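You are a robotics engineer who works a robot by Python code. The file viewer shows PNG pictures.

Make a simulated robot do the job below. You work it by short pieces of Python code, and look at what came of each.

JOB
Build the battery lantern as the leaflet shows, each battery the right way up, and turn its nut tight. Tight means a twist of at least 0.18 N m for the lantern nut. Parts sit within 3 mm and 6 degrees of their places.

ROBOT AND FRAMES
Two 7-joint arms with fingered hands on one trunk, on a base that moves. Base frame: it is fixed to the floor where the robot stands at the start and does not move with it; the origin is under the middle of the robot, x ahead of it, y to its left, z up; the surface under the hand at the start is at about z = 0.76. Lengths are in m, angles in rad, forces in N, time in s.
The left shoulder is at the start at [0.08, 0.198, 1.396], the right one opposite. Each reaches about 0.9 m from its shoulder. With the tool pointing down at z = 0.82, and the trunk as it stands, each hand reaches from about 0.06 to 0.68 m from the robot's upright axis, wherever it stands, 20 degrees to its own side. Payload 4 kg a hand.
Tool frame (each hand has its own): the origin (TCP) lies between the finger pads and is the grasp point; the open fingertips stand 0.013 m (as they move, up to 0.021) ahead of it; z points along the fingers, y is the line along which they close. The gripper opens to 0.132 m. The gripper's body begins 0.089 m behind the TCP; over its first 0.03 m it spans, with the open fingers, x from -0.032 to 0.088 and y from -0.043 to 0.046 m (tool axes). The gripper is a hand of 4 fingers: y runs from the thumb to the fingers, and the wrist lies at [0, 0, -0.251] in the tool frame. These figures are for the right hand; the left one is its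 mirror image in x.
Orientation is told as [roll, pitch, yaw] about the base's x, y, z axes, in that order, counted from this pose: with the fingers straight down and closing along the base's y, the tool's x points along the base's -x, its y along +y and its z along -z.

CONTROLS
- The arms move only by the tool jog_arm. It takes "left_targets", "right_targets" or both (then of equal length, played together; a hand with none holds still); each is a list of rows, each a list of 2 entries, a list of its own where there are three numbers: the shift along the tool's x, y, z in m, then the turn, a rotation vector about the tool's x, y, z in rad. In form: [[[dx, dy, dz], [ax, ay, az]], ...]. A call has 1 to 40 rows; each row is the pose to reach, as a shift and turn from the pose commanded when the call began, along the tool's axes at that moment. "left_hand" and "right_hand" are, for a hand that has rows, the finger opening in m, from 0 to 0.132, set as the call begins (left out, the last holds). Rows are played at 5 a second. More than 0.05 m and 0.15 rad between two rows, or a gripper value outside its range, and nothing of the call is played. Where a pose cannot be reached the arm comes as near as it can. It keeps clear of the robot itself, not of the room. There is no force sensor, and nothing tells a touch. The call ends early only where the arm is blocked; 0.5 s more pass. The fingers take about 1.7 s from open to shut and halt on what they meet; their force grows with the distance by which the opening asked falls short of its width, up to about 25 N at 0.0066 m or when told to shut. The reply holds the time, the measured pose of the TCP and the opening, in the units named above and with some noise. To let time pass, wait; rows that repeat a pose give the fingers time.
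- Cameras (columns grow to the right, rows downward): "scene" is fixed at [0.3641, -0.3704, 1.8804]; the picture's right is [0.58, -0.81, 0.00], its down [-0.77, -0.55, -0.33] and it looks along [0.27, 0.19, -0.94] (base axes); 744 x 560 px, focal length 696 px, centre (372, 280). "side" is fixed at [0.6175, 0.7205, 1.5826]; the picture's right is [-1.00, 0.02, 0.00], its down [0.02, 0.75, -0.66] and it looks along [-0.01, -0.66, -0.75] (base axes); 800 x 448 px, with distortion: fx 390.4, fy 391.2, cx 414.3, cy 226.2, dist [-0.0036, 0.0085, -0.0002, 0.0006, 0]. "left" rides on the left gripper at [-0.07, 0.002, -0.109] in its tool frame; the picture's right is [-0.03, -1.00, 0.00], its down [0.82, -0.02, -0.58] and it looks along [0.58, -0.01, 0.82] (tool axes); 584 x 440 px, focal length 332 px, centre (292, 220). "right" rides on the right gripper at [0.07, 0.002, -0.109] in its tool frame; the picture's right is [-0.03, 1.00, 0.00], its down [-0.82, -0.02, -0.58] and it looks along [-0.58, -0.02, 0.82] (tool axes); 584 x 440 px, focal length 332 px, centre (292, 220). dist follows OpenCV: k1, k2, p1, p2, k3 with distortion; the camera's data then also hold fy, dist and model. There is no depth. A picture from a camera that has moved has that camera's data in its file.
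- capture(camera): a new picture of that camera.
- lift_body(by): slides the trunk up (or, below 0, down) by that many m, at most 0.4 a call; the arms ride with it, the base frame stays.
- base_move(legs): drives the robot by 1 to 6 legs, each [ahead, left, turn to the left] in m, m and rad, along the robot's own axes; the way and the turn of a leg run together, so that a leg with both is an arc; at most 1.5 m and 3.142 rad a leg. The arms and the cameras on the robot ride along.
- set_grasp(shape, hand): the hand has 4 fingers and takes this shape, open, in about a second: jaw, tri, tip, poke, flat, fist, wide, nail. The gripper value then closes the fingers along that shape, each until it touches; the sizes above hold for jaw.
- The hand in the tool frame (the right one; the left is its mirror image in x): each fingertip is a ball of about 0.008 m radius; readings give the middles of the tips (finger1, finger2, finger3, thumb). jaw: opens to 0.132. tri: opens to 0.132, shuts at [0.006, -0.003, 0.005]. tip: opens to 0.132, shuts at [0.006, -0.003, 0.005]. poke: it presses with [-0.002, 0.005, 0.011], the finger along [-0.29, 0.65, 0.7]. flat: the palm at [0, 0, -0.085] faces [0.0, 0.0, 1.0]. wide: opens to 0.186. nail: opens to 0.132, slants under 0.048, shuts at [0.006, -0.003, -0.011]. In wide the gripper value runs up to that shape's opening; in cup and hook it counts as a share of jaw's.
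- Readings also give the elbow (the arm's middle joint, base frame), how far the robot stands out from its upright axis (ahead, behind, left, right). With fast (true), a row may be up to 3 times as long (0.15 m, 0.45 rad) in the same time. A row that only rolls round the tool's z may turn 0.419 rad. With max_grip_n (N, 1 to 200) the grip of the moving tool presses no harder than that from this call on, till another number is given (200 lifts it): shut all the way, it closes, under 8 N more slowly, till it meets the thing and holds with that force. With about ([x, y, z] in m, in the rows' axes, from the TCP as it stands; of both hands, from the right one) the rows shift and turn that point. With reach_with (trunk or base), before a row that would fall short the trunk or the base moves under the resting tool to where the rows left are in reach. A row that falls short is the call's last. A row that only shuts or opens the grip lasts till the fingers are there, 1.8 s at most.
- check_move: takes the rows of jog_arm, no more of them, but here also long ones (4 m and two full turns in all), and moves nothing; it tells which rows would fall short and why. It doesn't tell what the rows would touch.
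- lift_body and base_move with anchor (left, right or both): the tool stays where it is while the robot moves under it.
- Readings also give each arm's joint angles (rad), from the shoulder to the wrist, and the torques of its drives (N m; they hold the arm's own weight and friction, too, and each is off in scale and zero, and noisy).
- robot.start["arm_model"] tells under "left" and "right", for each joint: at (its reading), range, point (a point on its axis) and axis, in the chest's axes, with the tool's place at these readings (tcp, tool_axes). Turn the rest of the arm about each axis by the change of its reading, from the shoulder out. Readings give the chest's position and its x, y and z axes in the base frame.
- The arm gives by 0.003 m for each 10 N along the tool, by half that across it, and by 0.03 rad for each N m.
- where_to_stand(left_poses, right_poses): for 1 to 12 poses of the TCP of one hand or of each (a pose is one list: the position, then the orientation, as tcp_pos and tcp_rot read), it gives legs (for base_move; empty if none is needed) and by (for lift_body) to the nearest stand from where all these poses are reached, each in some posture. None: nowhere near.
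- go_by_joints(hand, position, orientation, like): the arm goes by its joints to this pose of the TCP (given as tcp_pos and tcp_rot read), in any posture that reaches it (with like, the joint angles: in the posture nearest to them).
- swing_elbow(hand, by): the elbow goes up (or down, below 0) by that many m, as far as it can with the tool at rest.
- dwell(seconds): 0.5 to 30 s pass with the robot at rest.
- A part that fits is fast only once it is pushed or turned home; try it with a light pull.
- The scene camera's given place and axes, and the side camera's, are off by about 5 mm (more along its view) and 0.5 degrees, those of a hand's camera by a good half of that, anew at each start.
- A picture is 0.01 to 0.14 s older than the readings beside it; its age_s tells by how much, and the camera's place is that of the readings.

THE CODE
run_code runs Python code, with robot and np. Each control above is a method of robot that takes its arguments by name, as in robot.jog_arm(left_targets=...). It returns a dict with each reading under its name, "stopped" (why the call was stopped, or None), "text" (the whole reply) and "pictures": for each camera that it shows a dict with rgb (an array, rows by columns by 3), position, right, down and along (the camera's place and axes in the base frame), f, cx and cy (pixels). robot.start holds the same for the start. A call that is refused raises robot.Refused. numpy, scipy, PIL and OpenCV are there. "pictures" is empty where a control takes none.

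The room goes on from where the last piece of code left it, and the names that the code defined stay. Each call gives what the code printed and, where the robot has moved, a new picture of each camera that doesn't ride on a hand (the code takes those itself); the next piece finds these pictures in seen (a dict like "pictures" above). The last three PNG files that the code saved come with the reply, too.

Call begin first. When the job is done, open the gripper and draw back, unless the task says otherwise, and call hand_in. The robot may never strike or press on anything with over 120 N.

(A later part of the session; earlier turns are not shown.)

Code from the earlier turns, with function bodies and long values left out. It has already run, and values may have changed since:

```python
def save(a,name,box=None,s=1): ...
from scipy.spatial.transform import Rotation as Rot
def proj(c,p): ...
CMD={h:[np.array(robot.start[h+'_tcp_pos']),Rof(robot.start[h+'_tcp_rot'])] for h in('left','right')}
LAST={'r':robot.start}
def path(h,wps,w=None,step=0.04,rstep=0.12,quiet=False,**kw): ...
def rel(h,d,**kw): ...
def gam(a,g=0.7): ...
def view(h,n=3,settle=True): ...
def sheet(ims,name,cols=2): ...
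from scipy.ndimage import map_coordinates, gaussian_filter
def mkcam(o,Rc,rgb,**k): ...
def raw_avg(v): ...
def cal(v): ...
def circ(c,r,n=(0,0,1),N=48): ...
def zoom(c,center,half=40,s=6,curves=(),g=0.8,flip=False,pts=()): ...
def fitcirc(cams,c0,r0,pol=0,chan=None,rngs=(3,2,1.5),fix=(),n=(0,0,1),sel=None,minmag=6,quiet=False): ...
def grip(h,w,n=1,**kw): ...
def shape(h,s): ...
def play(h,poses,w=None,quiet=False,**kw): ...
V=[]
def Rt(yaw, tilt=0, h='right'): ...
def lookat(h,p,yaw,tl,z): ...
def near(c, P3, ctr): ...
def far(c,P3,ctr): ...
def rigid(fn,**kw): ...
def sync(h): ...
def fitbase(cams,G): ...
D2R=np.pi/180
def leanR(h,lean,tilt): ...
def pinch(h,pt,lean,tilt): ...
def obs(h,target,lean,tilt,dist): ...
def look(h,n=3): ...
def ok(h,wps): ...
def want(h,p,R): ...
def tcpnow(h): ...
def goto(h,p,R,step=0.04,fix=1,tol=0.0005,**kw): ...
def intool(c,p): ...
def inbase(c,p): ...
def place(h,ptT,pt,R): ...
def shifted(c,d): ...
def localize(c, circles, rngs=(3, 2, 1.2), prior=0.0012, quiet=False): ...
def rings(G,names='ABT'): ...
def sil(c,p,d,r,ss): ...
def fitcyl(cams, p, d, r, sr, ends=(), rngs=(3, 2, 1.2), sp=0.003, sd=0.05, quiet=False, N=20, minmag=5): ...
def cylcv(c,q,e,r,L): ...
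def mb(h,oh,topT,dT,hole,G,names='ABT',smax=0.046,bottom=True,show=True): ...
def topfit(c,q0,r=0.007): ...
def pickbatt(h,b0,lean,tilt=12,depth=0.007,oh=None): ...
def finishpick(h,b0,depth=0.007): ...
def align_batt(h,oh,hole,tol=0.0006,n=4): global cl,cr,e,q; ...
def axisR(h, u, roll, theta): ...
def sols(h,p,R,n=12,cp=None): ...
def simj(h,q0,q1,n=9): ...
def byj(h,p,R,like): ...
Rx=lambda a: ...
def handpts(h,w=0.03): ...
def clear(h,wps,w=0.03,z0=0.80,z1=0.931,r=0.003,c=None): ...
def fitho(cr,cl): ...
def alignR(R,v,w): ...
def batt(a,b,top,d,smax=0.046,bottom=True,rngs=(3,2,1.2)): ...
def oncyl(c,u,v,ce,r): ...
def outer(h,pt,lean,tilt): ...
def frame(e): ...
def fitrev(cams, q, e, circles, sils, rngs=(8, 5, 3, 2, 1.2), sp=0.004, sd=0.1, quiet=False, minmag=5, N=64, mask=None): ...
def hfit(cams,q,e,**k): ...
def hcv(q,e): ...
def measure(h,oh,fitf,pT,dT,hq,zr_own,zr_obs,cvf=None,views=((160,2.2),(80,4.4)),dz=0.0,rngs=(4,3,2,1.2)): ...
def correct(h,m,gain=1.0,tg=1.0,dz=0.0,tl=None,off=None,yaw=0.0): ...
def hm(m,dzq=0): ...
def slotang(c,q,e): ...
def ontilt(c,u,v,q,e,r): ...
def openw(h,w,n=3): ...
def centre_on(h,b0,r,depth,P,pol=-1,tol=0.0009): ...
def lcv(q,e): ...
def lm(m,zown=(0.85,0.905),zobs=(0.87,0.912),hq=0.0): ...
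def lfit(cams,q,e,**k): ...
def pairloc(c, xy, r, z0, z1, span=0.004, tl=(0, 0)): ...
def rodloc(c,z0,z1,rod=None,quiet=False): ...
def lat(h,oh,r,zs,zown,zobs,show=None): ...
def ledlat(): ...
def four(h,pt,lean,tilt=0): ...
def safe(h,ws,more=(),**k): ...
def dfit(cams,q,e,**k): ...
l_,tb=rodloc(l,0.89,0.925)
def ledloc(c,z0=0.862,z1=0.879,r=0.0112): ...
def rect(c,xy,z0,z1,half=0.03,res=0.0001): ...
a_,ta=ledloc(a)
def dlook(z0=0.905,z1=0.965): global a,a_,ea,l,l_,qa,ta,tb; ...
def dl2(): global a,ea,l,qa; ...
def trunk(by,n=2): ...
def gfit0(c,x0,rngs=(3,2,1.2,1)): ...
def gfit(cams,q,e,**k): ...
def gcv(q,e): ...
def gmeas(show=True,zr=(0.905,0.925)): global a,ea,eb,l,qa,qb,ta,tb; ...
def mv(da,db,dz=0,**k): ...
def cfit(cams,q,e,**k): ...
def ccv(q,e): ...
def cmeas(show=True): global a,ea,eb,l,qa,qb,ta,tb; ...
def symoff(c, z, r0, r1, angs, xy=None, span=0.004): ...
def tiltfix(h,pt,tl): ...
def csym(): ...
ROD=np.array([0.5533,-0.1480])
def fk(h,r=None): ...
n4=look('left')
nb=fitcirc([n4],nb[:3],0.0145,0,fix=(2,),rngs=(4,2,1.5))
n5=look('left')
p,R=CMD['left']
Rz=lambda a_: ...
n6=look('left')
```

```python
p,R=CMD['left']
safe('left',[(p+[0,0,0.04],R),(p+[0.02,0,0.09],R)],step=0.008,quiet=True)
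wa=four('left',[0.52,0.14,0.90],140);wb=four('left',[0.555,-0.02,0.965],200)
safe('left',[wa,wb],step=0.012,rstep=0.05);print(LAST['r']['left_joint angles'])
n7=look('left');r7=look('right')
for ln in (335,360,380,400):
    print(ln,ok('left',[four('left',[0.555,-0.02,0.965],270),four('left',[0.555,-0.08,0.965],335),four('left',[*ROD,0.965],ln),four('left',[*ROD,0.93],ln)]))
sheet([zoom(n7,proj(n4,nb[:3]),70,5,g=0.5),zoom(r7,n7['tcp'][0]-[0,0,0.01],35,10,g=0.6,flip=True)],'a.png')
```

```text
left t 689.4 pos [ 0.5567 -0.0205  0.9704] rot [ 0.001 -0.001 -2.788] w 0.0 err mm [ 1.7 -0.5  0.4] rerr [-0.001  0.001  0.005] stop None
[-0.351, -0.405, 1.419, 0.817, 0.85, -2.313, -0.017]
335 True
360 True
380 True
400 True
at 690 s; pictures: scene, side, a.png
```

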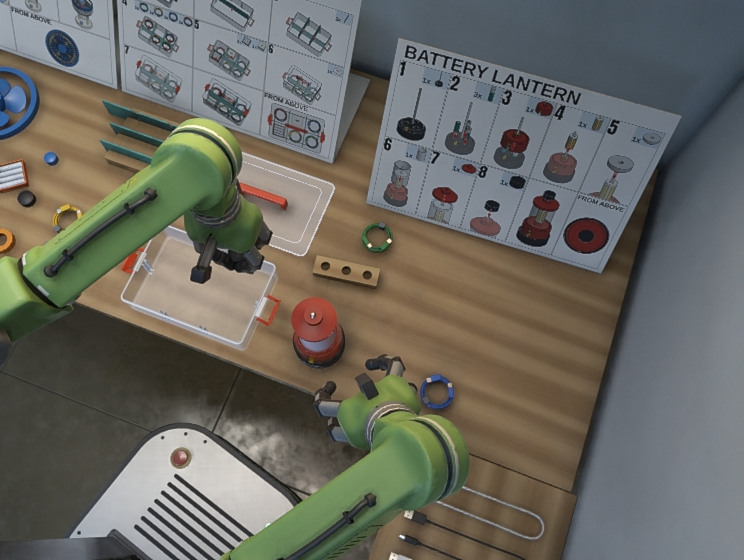

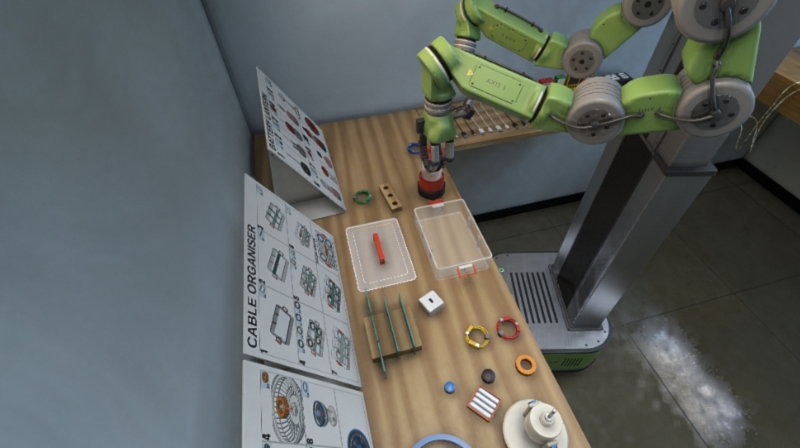

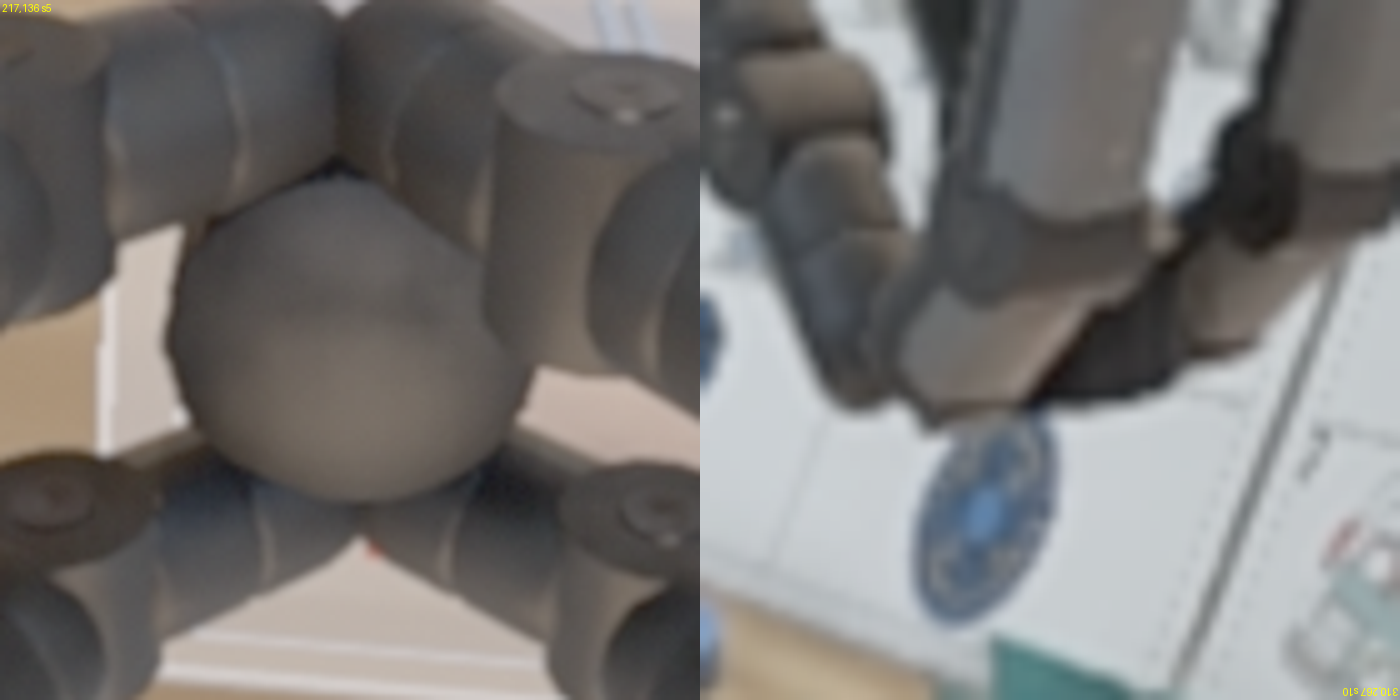

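```python
safe('left',[four('left',[0.555,-0.02,0.965],270),four('left',[0.555,-0.03,0.965],335)],step=0.012,rstep=0.12,quiet=True);print(LAST['r']['left_joint angles'])
safe('left',[four('left',[*ROD,0.960],335)],step=0.01,rstep=0.05);print(LAST['r']['left_joint angles'],LAST['r']['left_joint torques'])
a=look('left');b=look('right')
sheet([zoom(a,np.array([292,170]),160,2.2,g=0.6),zoom(b,np.r_[ROD,0.935],55,6.4,g=0.55,flip=True)],'a.png')
```

```text
[-0.377, -0.456, 1.679, 0.482, 0.717, -2.108, 2.231]
left t 697.9 pos [ 0.5551 -0.1484  0.9658] rot [-0.006 -0.001 -0.43 ] w 0.0 err mm [ 1.8 -0.4  0.8] rerr [-0.006  0.002  0.006] stop None
[-0.616, -0.126, 1.497, 0.288, 0.688, -2.039, 2.438] [-0.17, 8.98, 11.49, 5.88, 0.04, 0.11, -0.09]
at 699 s; pictures: scene, side, a.png
```

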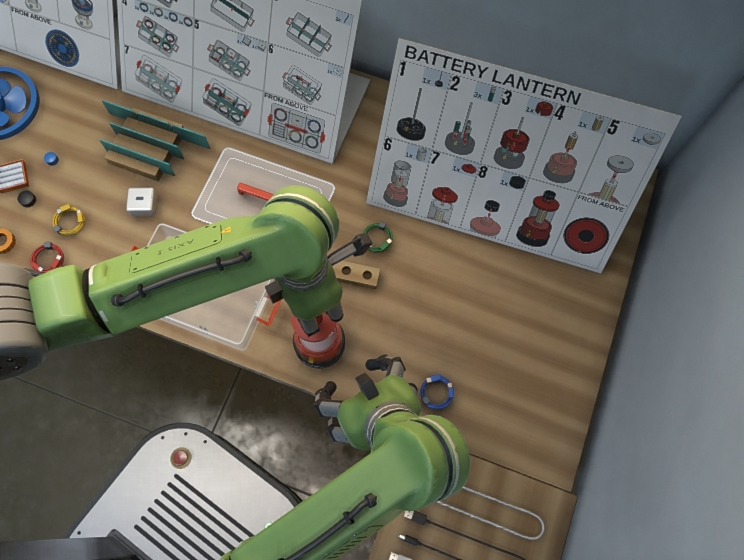

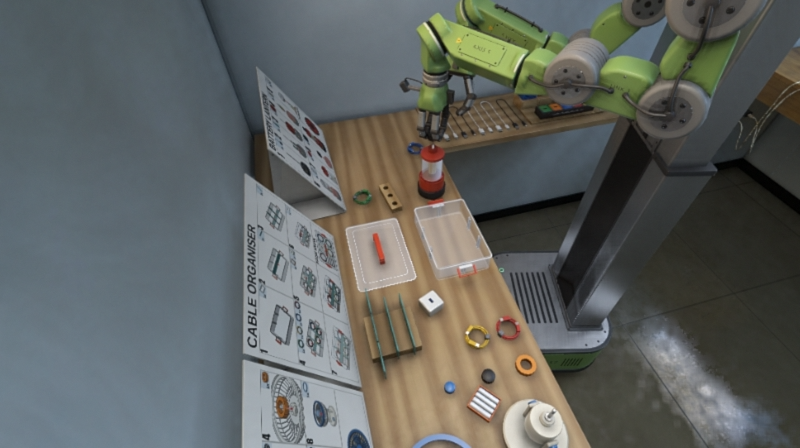

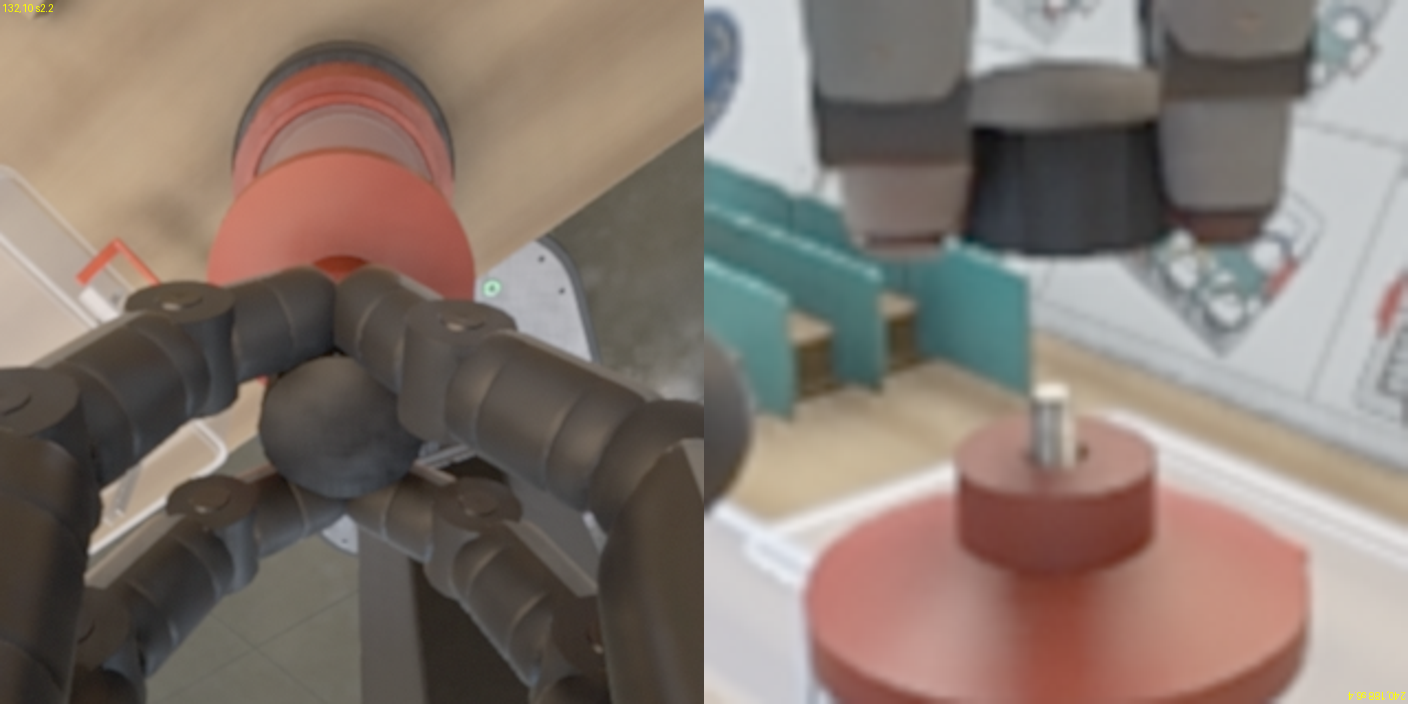

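```python
def nmeas(show=True,zz=(0.90,0.97)):
    global a,b,ta,tb
    a=look('left');b=cal(view('right',3,False));V.pop()
    v=np.r_[ROD-a['position'][:2],0];v/=np.linalg.norm(v);ta=np.array([-v[1],v[0],0])
    nt=inbase(a,[0,0,-0.0005]);zb=nt[2]-0.014
    nf=fitcirc([a],nt,0.0143,0,fix=(2,3),rngs=(3,2,1.2),quiet=True,minmag=5)
    cb_=symoff(a,0.904,0.029,0.036,range(25,80,3));ba=symoff(a,0.790,0.038,0.047,range(35,80,3))
    bo=pairloc(b,ROD,0.013,0.913,0.918);tb=bo[2];ro=pairloc(b,ROD,0.003,0.9235,min(0.928,zb-0.005)) if zb>0.930 else (np.nan,)
    fo=pairloc(b,ROD,0.0115,zb+0.003,zb+0.011)
    print('nut bottom z %.4f | own ta: tcp %.2f nut %.2f cap %.2f (%.2f) base %.2f | own tb tcp %.2f'%(zb,ta[:2]@(nt[:2]-ROD)*1000,ta[:2]@(nf[:2]-ROD)*1000,cb_[0],cb_[1],ba[0],tb[:2]@(nt[:2]-ROD)*1000),'nut in tool',intool(a,nf[:3]))
    print(' obs tb: fingers %.2f (r %.2f) boss %.2f rod %.2f'%(fo[0]*1000,fo[1]*1000,bo[0]*1000,ro[0]*1000),'tq',LAST['r']['left_joint torques'])
    if show:
        im,s,zs=rect(b,ROD,*zz,half=0.035);im2=gam(np.clip(im,0,255),0.55);im2[::6,len(s)//2]=[255,0,0];im2[::100,::10]=[0,255,0]
        sheet([zoom(a,np.array([292,150]),140,2.5,[circ(nf[:3],.0143)],g=0.6),im2[:700,:700]],'a.png')
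def mvl(da,db,dz=0,**k):
    o=np.linalg.solve(np.array([ta[:2],tb[:2]]),[da/1000,db/1000]);rel('left',[o[0],o[1],dz],quiet=True,**k)
nmeas(False)
rel('left',[-0.001,0,-0.016],step=0.004,quiet=True)
nmeas()
```

```text
nut bottom z 0.9515 | own ta: tcp 0.24 nut -0.39 cap 0.10 (0.88) base 0.90 | own tb tcp -0.64 nut in tool [ 0.      0.0006 -0.0005]
 obs tb: fingers -1.81 (r 11.71) boss 0.03 rod 0.39 tq [-0.23, 9.32, 11.24, 5.63, 0.01, 0.03, -0.05]
nut bottom z 0.9363 | own ta: tcp -0.90 nut -1.60 cap 0.10 (0.73) base 0.90 | own tb tcp 0.85 nut in tool [ 0.0001  0.0007 -0.0005]
 obs tb: fingers -0.55 (r 11.69) boss -0.01 rod 0.41 tq [-0.28, 9.13, 11.39, 5.51, 0.02, 0.02, -0.02]
at 701 s; pictures: scene, side, a.png
```

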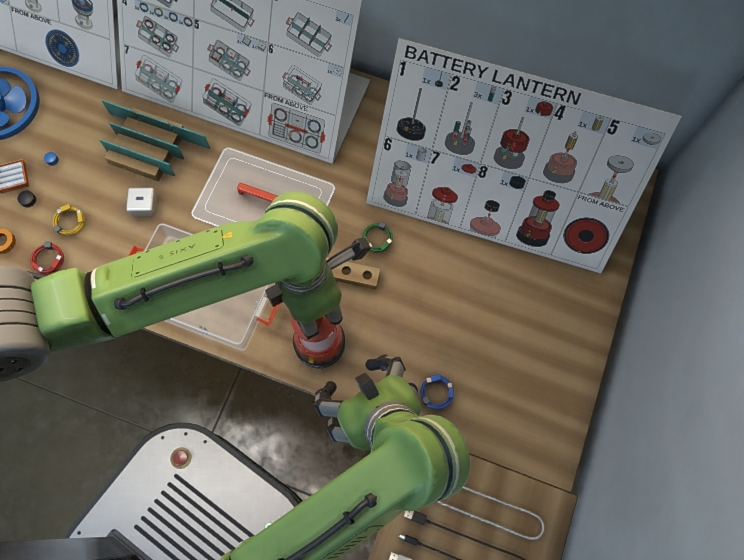

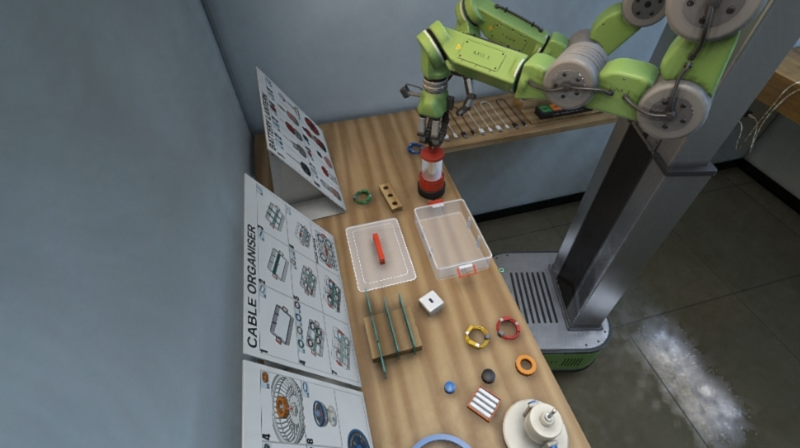

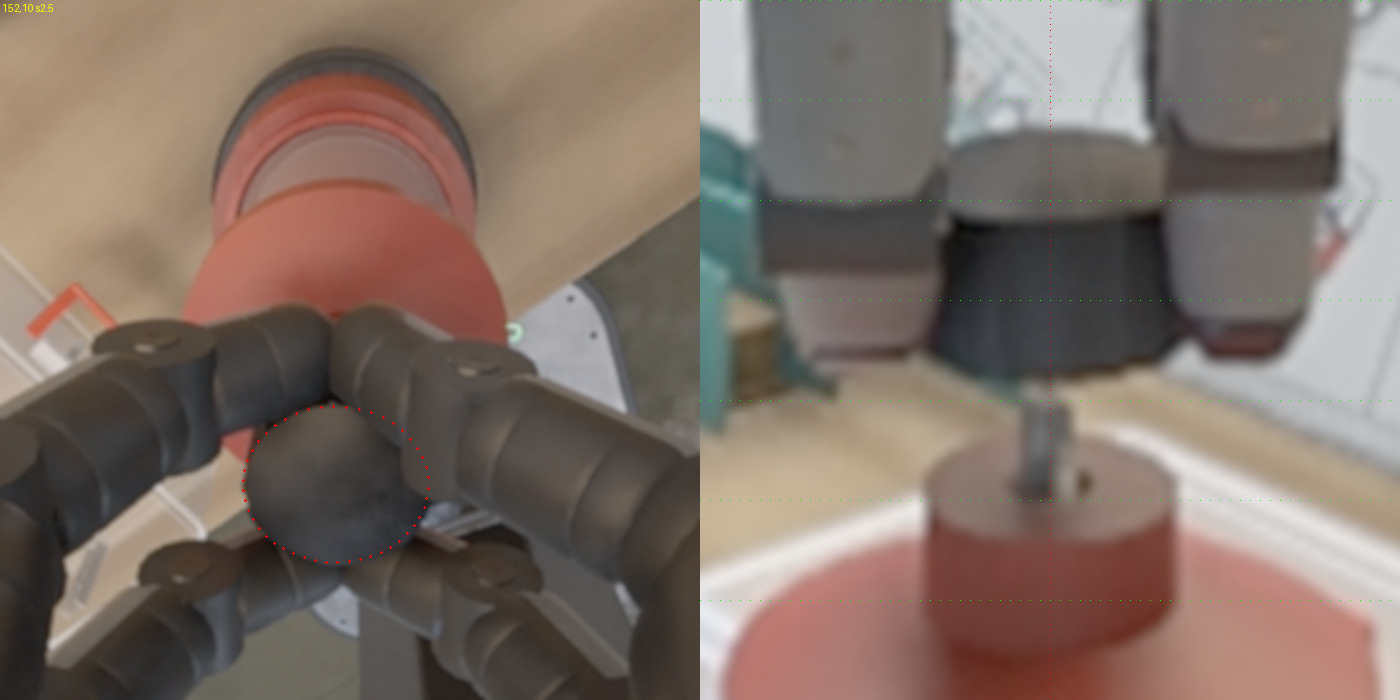

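```python
mvl(0.7,0.7,-0.0035,step=0.0015)
nmeas()
```

```text
nut bottom z 0.9321 | own ta: tcp 1.47 nut 0.80 cap 0.70 (0.68) base 1.40 | own tb tcp 0.74 nut in tool [ 0.0001  0.0007 -0.0005]
 obs tb: fingers -0.02 (r 11.54) boss 0.04 rod 0.36 tq [-0.29, 9.28, 11.3, 5.56, 0.02, 0.04, -0.04]
at 703 s; pictures: scene, side, a.png
```

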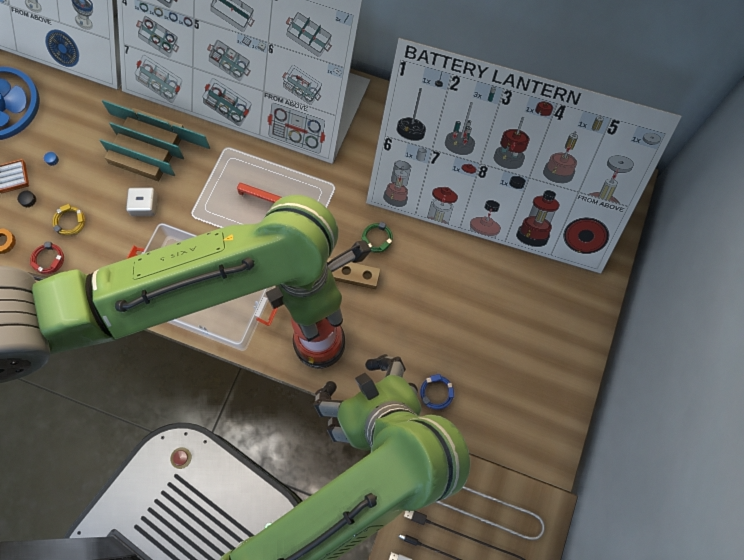

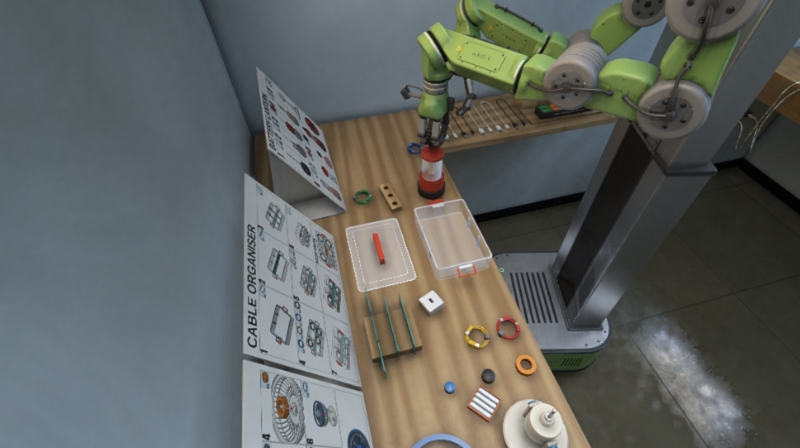

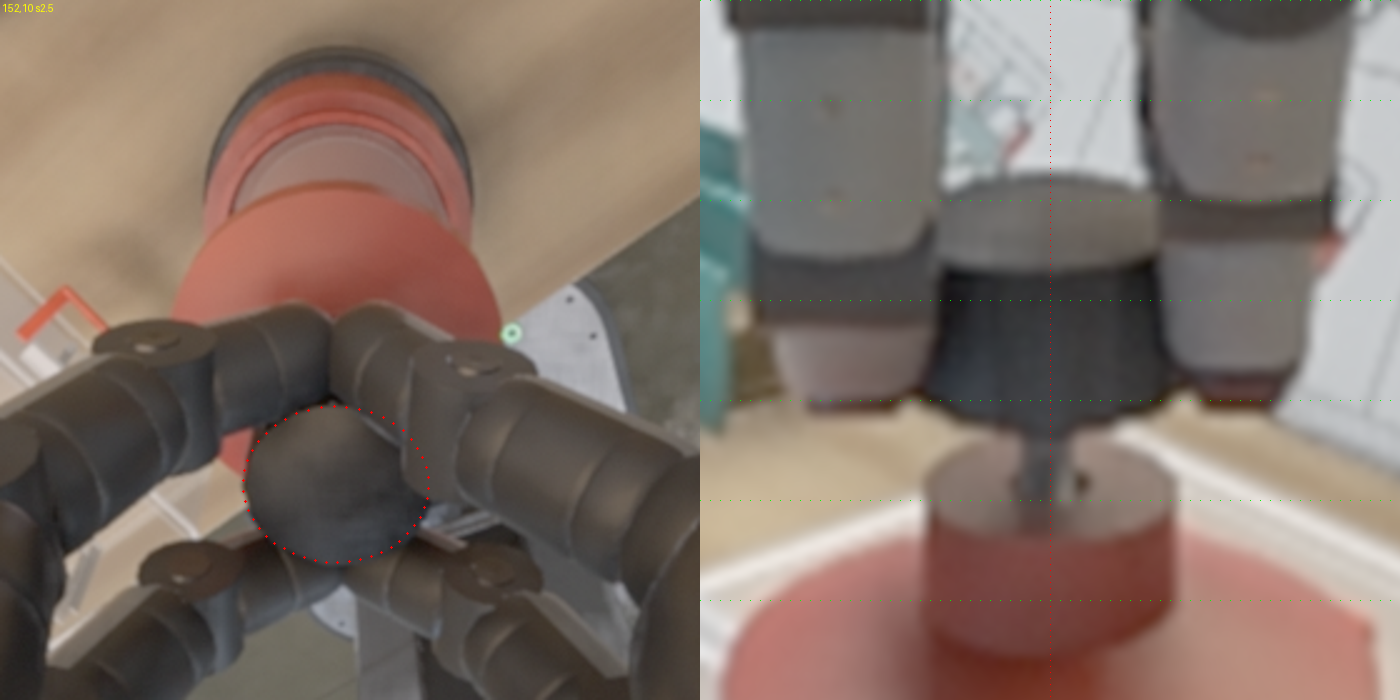

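```python
def tq(h,n=4):
    T=[]
    for i in range(n):
        r=robot.dwell(seconds=0.5);LAST['r']=r;T.append(r[h+'_joint torques'])
    return np.mean(T,0)
T0=tq('left',4);print(T0.round(2))
mvl(-0.35,0.2,-0.001,step=0.001)
for i in range(7):
    nmeas(False);T=np.array(LAST['r']['left_joint torques'])
    if T[2]<T0[2]-0.7 or T[3]<T0[3]-0.55: break
    rel('left',[0,0,-0.001],step=0.001,quiet=True)
nmeas()
```

```text
[-0.33  9.22 11.28  5.55  0.02  0.02 -0.05]
nut bottom z 0.9313 | own ta: tcp 0.85 nut 0.21 cap 0.20 (0.71) base 1.00 | own tb tcp 2.11 nut in tool [ 0.0001  0.0006 -0.0005]
 obs tb: fingers 0.84 (r 11.50) boss 0.05 rod 0.43 tq [-0.25, 9.32, 11.29, 5.49, 0.04, 0.03, -0.06]
nut bottom z 0.9308 | own ta: tcp 0.90 nut 0.21 cap 0.60 (0.70) base 1.30 | own tb tcp 0.58 nut in tool [ 0.0001  0.0007 -0.0005]
 obs tb: fingers 0.25 (r 11.34) boss 0.07 rod 0.42 tq [-0.34, 9.05, 11.37, 5.62, 0.03, 0.03, -0.04]
nut bottom z 0.9295 | own ta: tcp 0.67 nut -0.01 cap -0.30 (0.65) base 0.40 | own tb tcp 2.02 nut in tool [ 0.0001  0.0007 -0.0005]
 obs tb: fingers 0.67 (r 11.51) boss 0.04 rod nan tq [-0.24, 9.12, 11.31, 5.55, 0.03, 0.03, -0.04]
nut bottom z 0.9293 | own ta: tcp 0.42 nut -0.22 cap -0.40 (0.59) base 0.20 | own tb tcp 1.49 nut in tool [ 0.0001  0.0006 -0.0005]
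 obs tb: fingers 0.30 (r 11.43) boss 0.07 rod nan tq [-0.27, 9.12, 11.26, 5.61, 0.0, 0.03, -0.05]
nut bottom z 0.9277 | own ta: tcp 0.98 nut 1.40 cap 0.60 (0.62) base 1.00 | own tb tcp 0.50 nut in tool [ 0.0007 -0.0004 -0.0005]
 obs tb: fingers -0.75 (r 11.84) boss 0.06 rod nan tq [-0.62, 9.11, 11.25, 5.59, 0.18, 0.19, -0.04]
nut bottom z 0.9261 | own ta: tcp 1.05 nut 1.38 cap 1.40 (0.56) base 1.20 | own tb tcp 1.50 nut in tool [ 0.001  -0.0003 -0.0005]
 obs tb: fingers -0.15 (r 12.06) boss 0.81 rod nan tq [-0.58, 9.1, 11.32, 5.52, 0.15, 0.11, -0.04]
nut bottom z 0.9264 | own ta: tcp 0.03 nut 0.23 cap 0.70 (0.56) base 0.60 | own tb tcp 0.03 nut in tool [ 0.001  -0.0002 -0.0005]
 obs tb: fingers -1.26 (r 11.95) boss 0.68 rod nan tq [-0.61, 8.65, 10.64, 5.23, 0.14, 0.14, -0.08]
nut bottom z 0.9256 | own ta: tcp -0.32 nut -0.18 cap 0.60 (0.49) base 0.50 | own tb tcp -0.01 nut in tool [ 0.0008 -0.0002 -0.0005]
 obs tb: fingers -1.54 (r 12.00) boss 0.13 rod nan tq [-0.44, 7.89, 10.15, 4.88, 0.07, 0.13, -0.06]
at 713 s; pictures: scene, side, a.png
```

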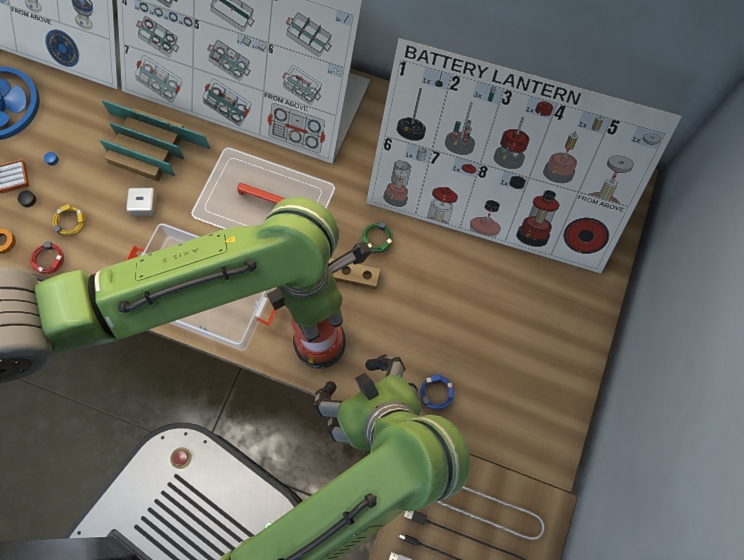

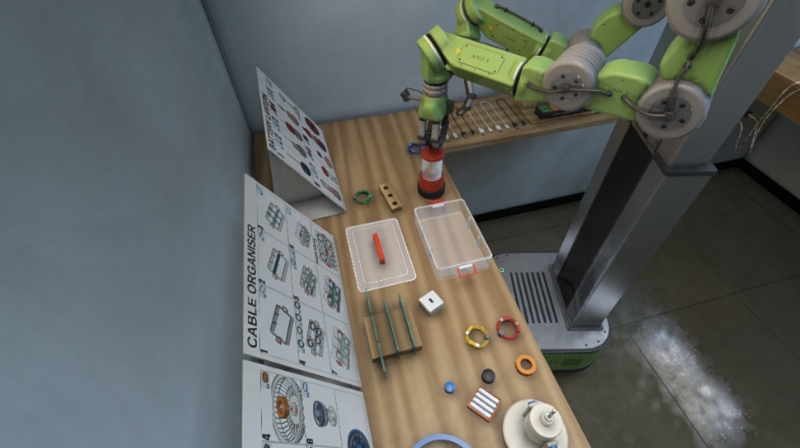

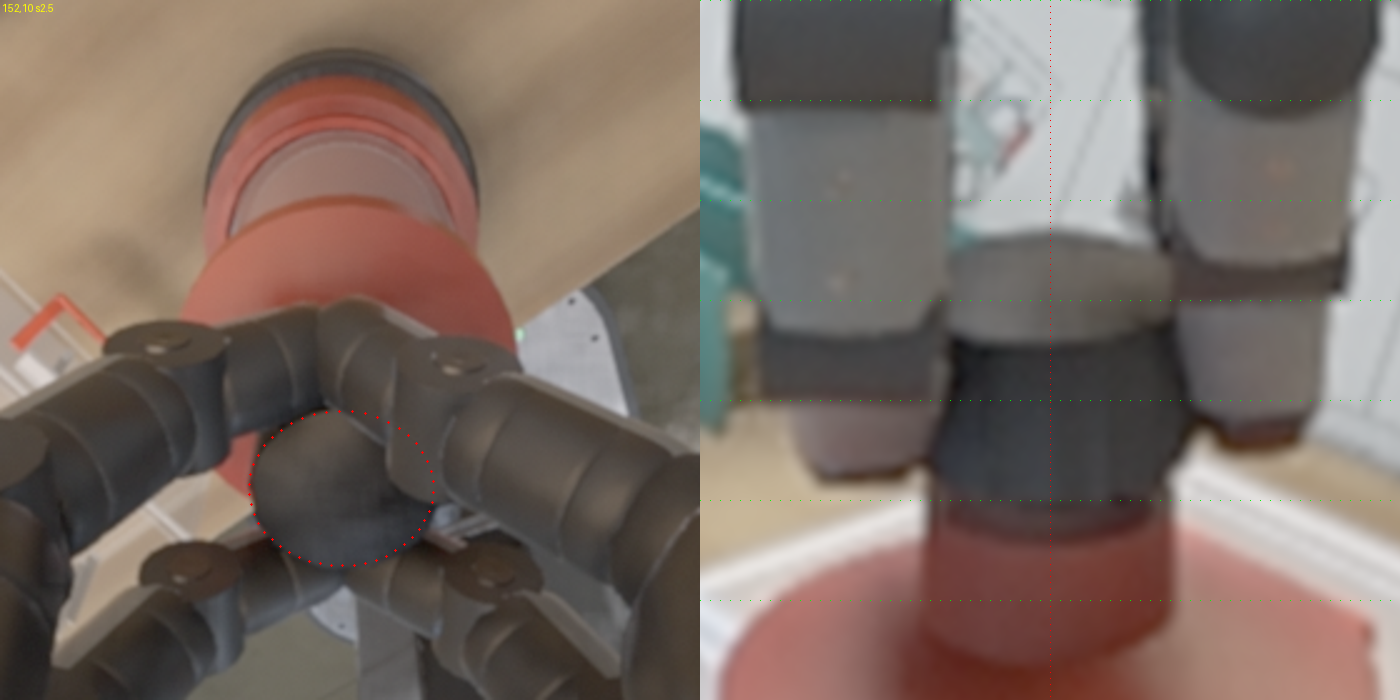

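```python
print(np.array(LAST['r']['left_fingertips']).round(4).tolist())
mvl(0.3,0.7,0,step=0.001)
def turn(h,deg,dz=0,rs=0.12):
    p,R=CMD[h];n=int(np.ceil(abs(deg)*D2R/rs))
    return play(h,[(p+[0,0,dz*k/n],Rz(-deg*D2R*k/n)@R) for k in range(1,n+1)],None,True)
def leanof(h):
    x=CMD[h][1][:,0]*(-1 if h=='left' else 1);return np.degrees(np.arctan2(x[1],x[0]))%360
def nview(name='a.png'):
    global a,b
    a=look('left');b=cal(view('right',3,False));V.pop()
    im,s,zs=rect(b,ROD,0.90,0.97,half=0.035);im2=gam(np.clip(im,0,255),0.55);im2[::6,len(s)//2]=[255,0,0];im2[::100,::10]=[0,255,0]
    sheet([zoom(a,np.array([292,150]),140,2.5,g=0.6),im2[:700,:700]],name)
    print('lean %.0f'%leanof('left'),'tcp',a['tcp'][0],'cmd',CMD['left'][0],'j7',LAST['r']['left_joint angles'][6],'tq',LAST['r']['left_joint torques'],'boss',round(pairloc(b,ROD,0.013,0.913,0.918)[0]*1000,2))
nview('a.png')
turn('left',90,-0.0003)
nview('b.png')
save(zoom(b,np.r_[ROD,0.85],110,3.2,g=0.7,flip=True),'c.png')
```

```text
[[-0.0181, 0.0061, 0.0035], [0.0184, 0.005, 0.0036], [0.018, -0.0076, 0.0041], [-0.0204, -0.0014, 0.0033]]
lean 335 tcp [ 0.5528 -0.1472  0.9391] cmd [ 0.5505 -0.148   0.9375] j7 2.4 tq [-0.56, 8.07, 10.24, 4.79, 0.12, -0.04, -0.08] boss 0.85
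lean 245 tcp [ 0.5512 -0.1478  0.9378] cmd [ 0.5505 -0.148   0.9372] j7 0.887 tq [0.15, 8.41, 10.09, 4.77, -0.23, -0.2, -0.03] boss 3.33
at 718 s; pictures: scene, side, a.png, b.png, c.png
```

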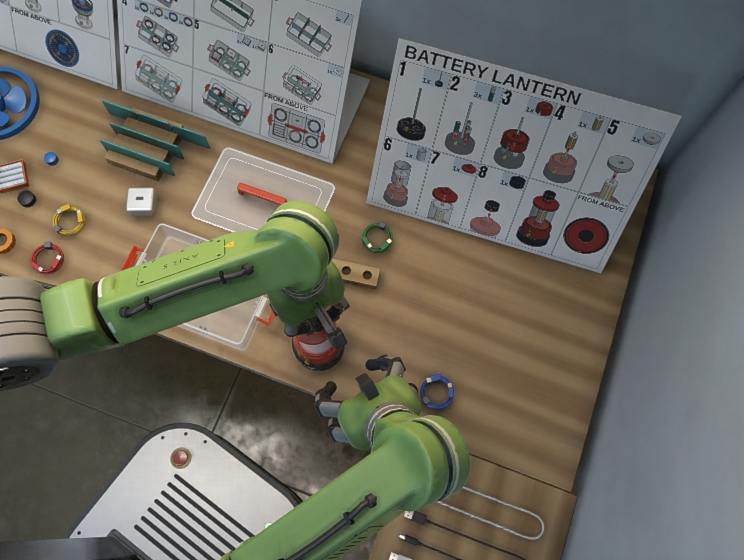

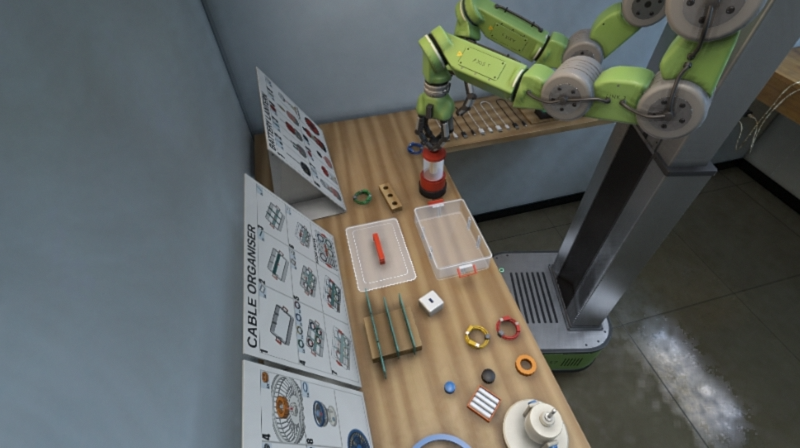

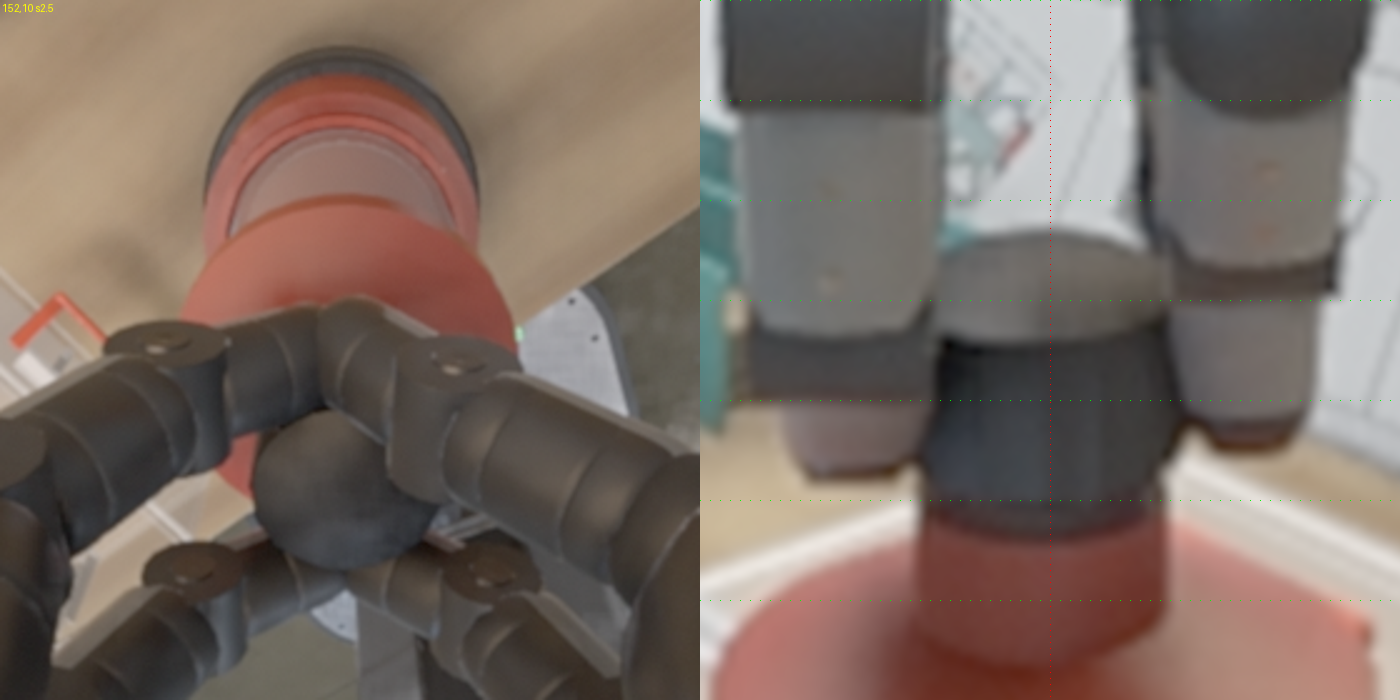

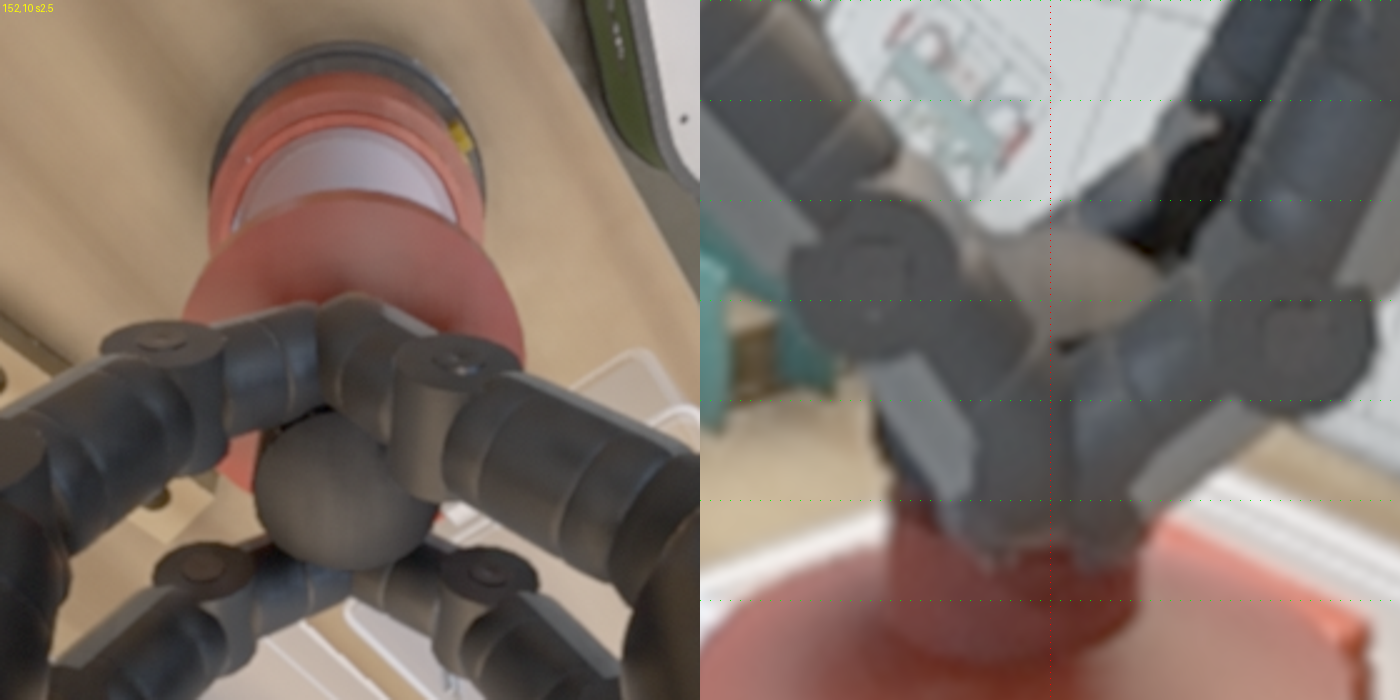

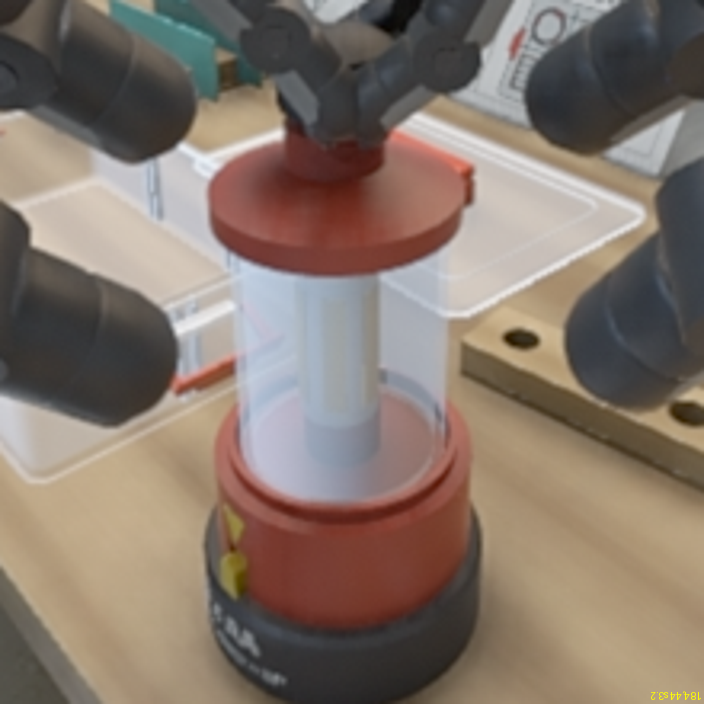

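```python
def keyang(c,ctr):
    im=c['rgb'].astype(float);th=np.arange(0,360,1.0)
    best=[]
    Pq=np.stack([np.stack([ctr[0]+r_*np.cos(th*D2R),ctr[1]+r_*np.sin(th*D2R),np.full_like(th,z_)],-1) for r_ in (0.039,0.0405) for z_ in (0.793,0.796,0.799)])
    uv=proj(c,Pq);pr=np.stack([map_coordinates(im[...,i],[uv[...,1]-.5,uv[...,0]-.5],order=1,mode='nearest') for i in range(3)],-1)
    y=(np.minimum(pr[...,0],pr[...,1]*1.15)-pr[...,2]*1.9).mean(0)
    v=c['position'][:2]-ctr[:2];vis=np.cos(th*D2R-np.arctan2(v[1],v[0]))>0.25
    w=np.clip(y-0.5*y[vis].max(),0,None)*vis
    return round(float(np.degrees(np.angle((w*np.exp(1j*th*D2R)).sum()))%360),1),round(float(y[vis].max()),1)
def lstate(c):
    o=[pairloc(c,ROD,r_,z0,z1,span=0.007)[:2] for r_,z0,z1 in((0.042,0.765,0.785),(0.037,0.800,0.815),(0.029,0.85,0.88),(0.013,0.913,0.918))]
    print('base,housing,globe,boss',np.round(np.array(o)*1000,2).tolist())
lstate(b);qh,eh=hfit([b],np.r_[ROD+[-0.002,0.001],0.790],[0,0,1],rngs=(5,3,2,1.2),sd=0.01);print(keyang(b,qh),keyang(a,qh))
print('earlier',keyang(r7,ROD));lstate(r7)
print(np.array(LAST['r']['left_fingertips']).round(4).tolist(),tq('left',4).round(2))
```

```text
base,housing,globe,boss [[3.38, 42.76], [2.95, 37.83], [2.91, 29.52], [3.33, 13.14]]
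rev [ 549.71 -149.13  787.35] [0.013 0.038 0.999] n 159 med 0.23
(194.1, 46.9) (190.9, 41.8)
earlier (199.7, 54.9)
base,housing,globe,boss [[0.69, 42.24], [0.15, 37.19], [0.02, 29.28], [0.32, 12.68]]
[[-0.0181, 0.0061, 0.0035], [0.0181, 0.0025, 0.0027], [0.0184, -0.0055, 0.0039], [-0.0204, -0.0014, 0.0033]] [ 0.15  8.46 10.34  5.02 -0.19 -0.13 -0.06]
at 720 s; pictures: scene, side
```

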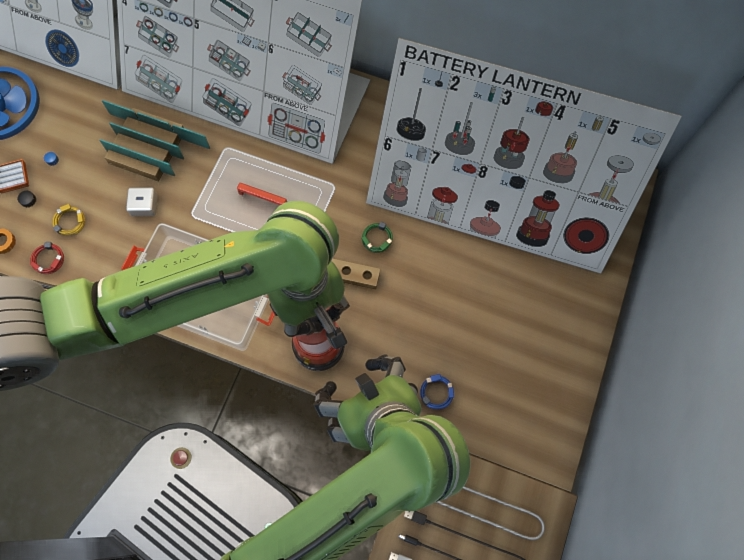

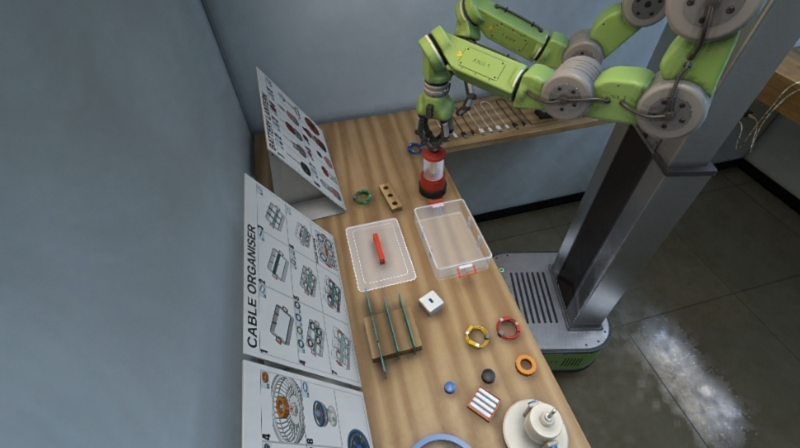

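```python
rel('left',[0,0,0.0005],quiet=True)
openw('left',0.036)
rel('left',[0,0,0.035],step=0.007,quiet=True)
turn('left',-90)
a=look('left');b=look('right')
lstate(b);lstate(a)
qh,eh=hfit([a,b],np.r_[ROD+[-0.003,-0.002],0.790],[0,0,1],rngs=(5,3,2,1.2),sd=0.01);print(keyang(b,qh))
qc,ec=cfit([a,b],np.r_[qh[:2],0.896],[0,0,1],rngs=(5,3,2,1.2),sd=0.01)
im,s,zs=rect(b,qc[:2],0.89,0.96,half=0.035);im2=gam(np.clip(im,0,255),0.55);im2[::6,len(s)//2]=[255,0,0];im2[::100,::10]=[0,255,0]
sheet([zoom(a,np.array([292,150]),140,2.5,g=0.6),im2[:700,:700]],'a.png')
```

```text
left w 0.036 [[-0.0184, 0.0233, 0.0055], [0.0184, 0.0239, 0.0049], [0.0177, -0.0252, 0.0047], [-0.0179, -0.0271, 0.0047]]
open [ 0.0233  0.0239 -0.0252 -0.0271]
base,housing,globe,boss [[4.2, 42.84], [4.21, 38.04], [3.55, 29.38], [3.7, 12.91]]
base,housing,globe,boss [[-6.14, 52.98], [-1.95, 44.23], [2.02, 32.06], [3.99, 13.02]]
rev [ 547.94 -150.27  788.32] [0.004 0.014 1.   ] n 231 med 0.22
(193.0, 42.4)
rev [ 548.21 -150.45  896.21] [-0.002  0.007  1.   ] n 224 med 0.26
at 728 s; pictures: scene, side, a.png
```

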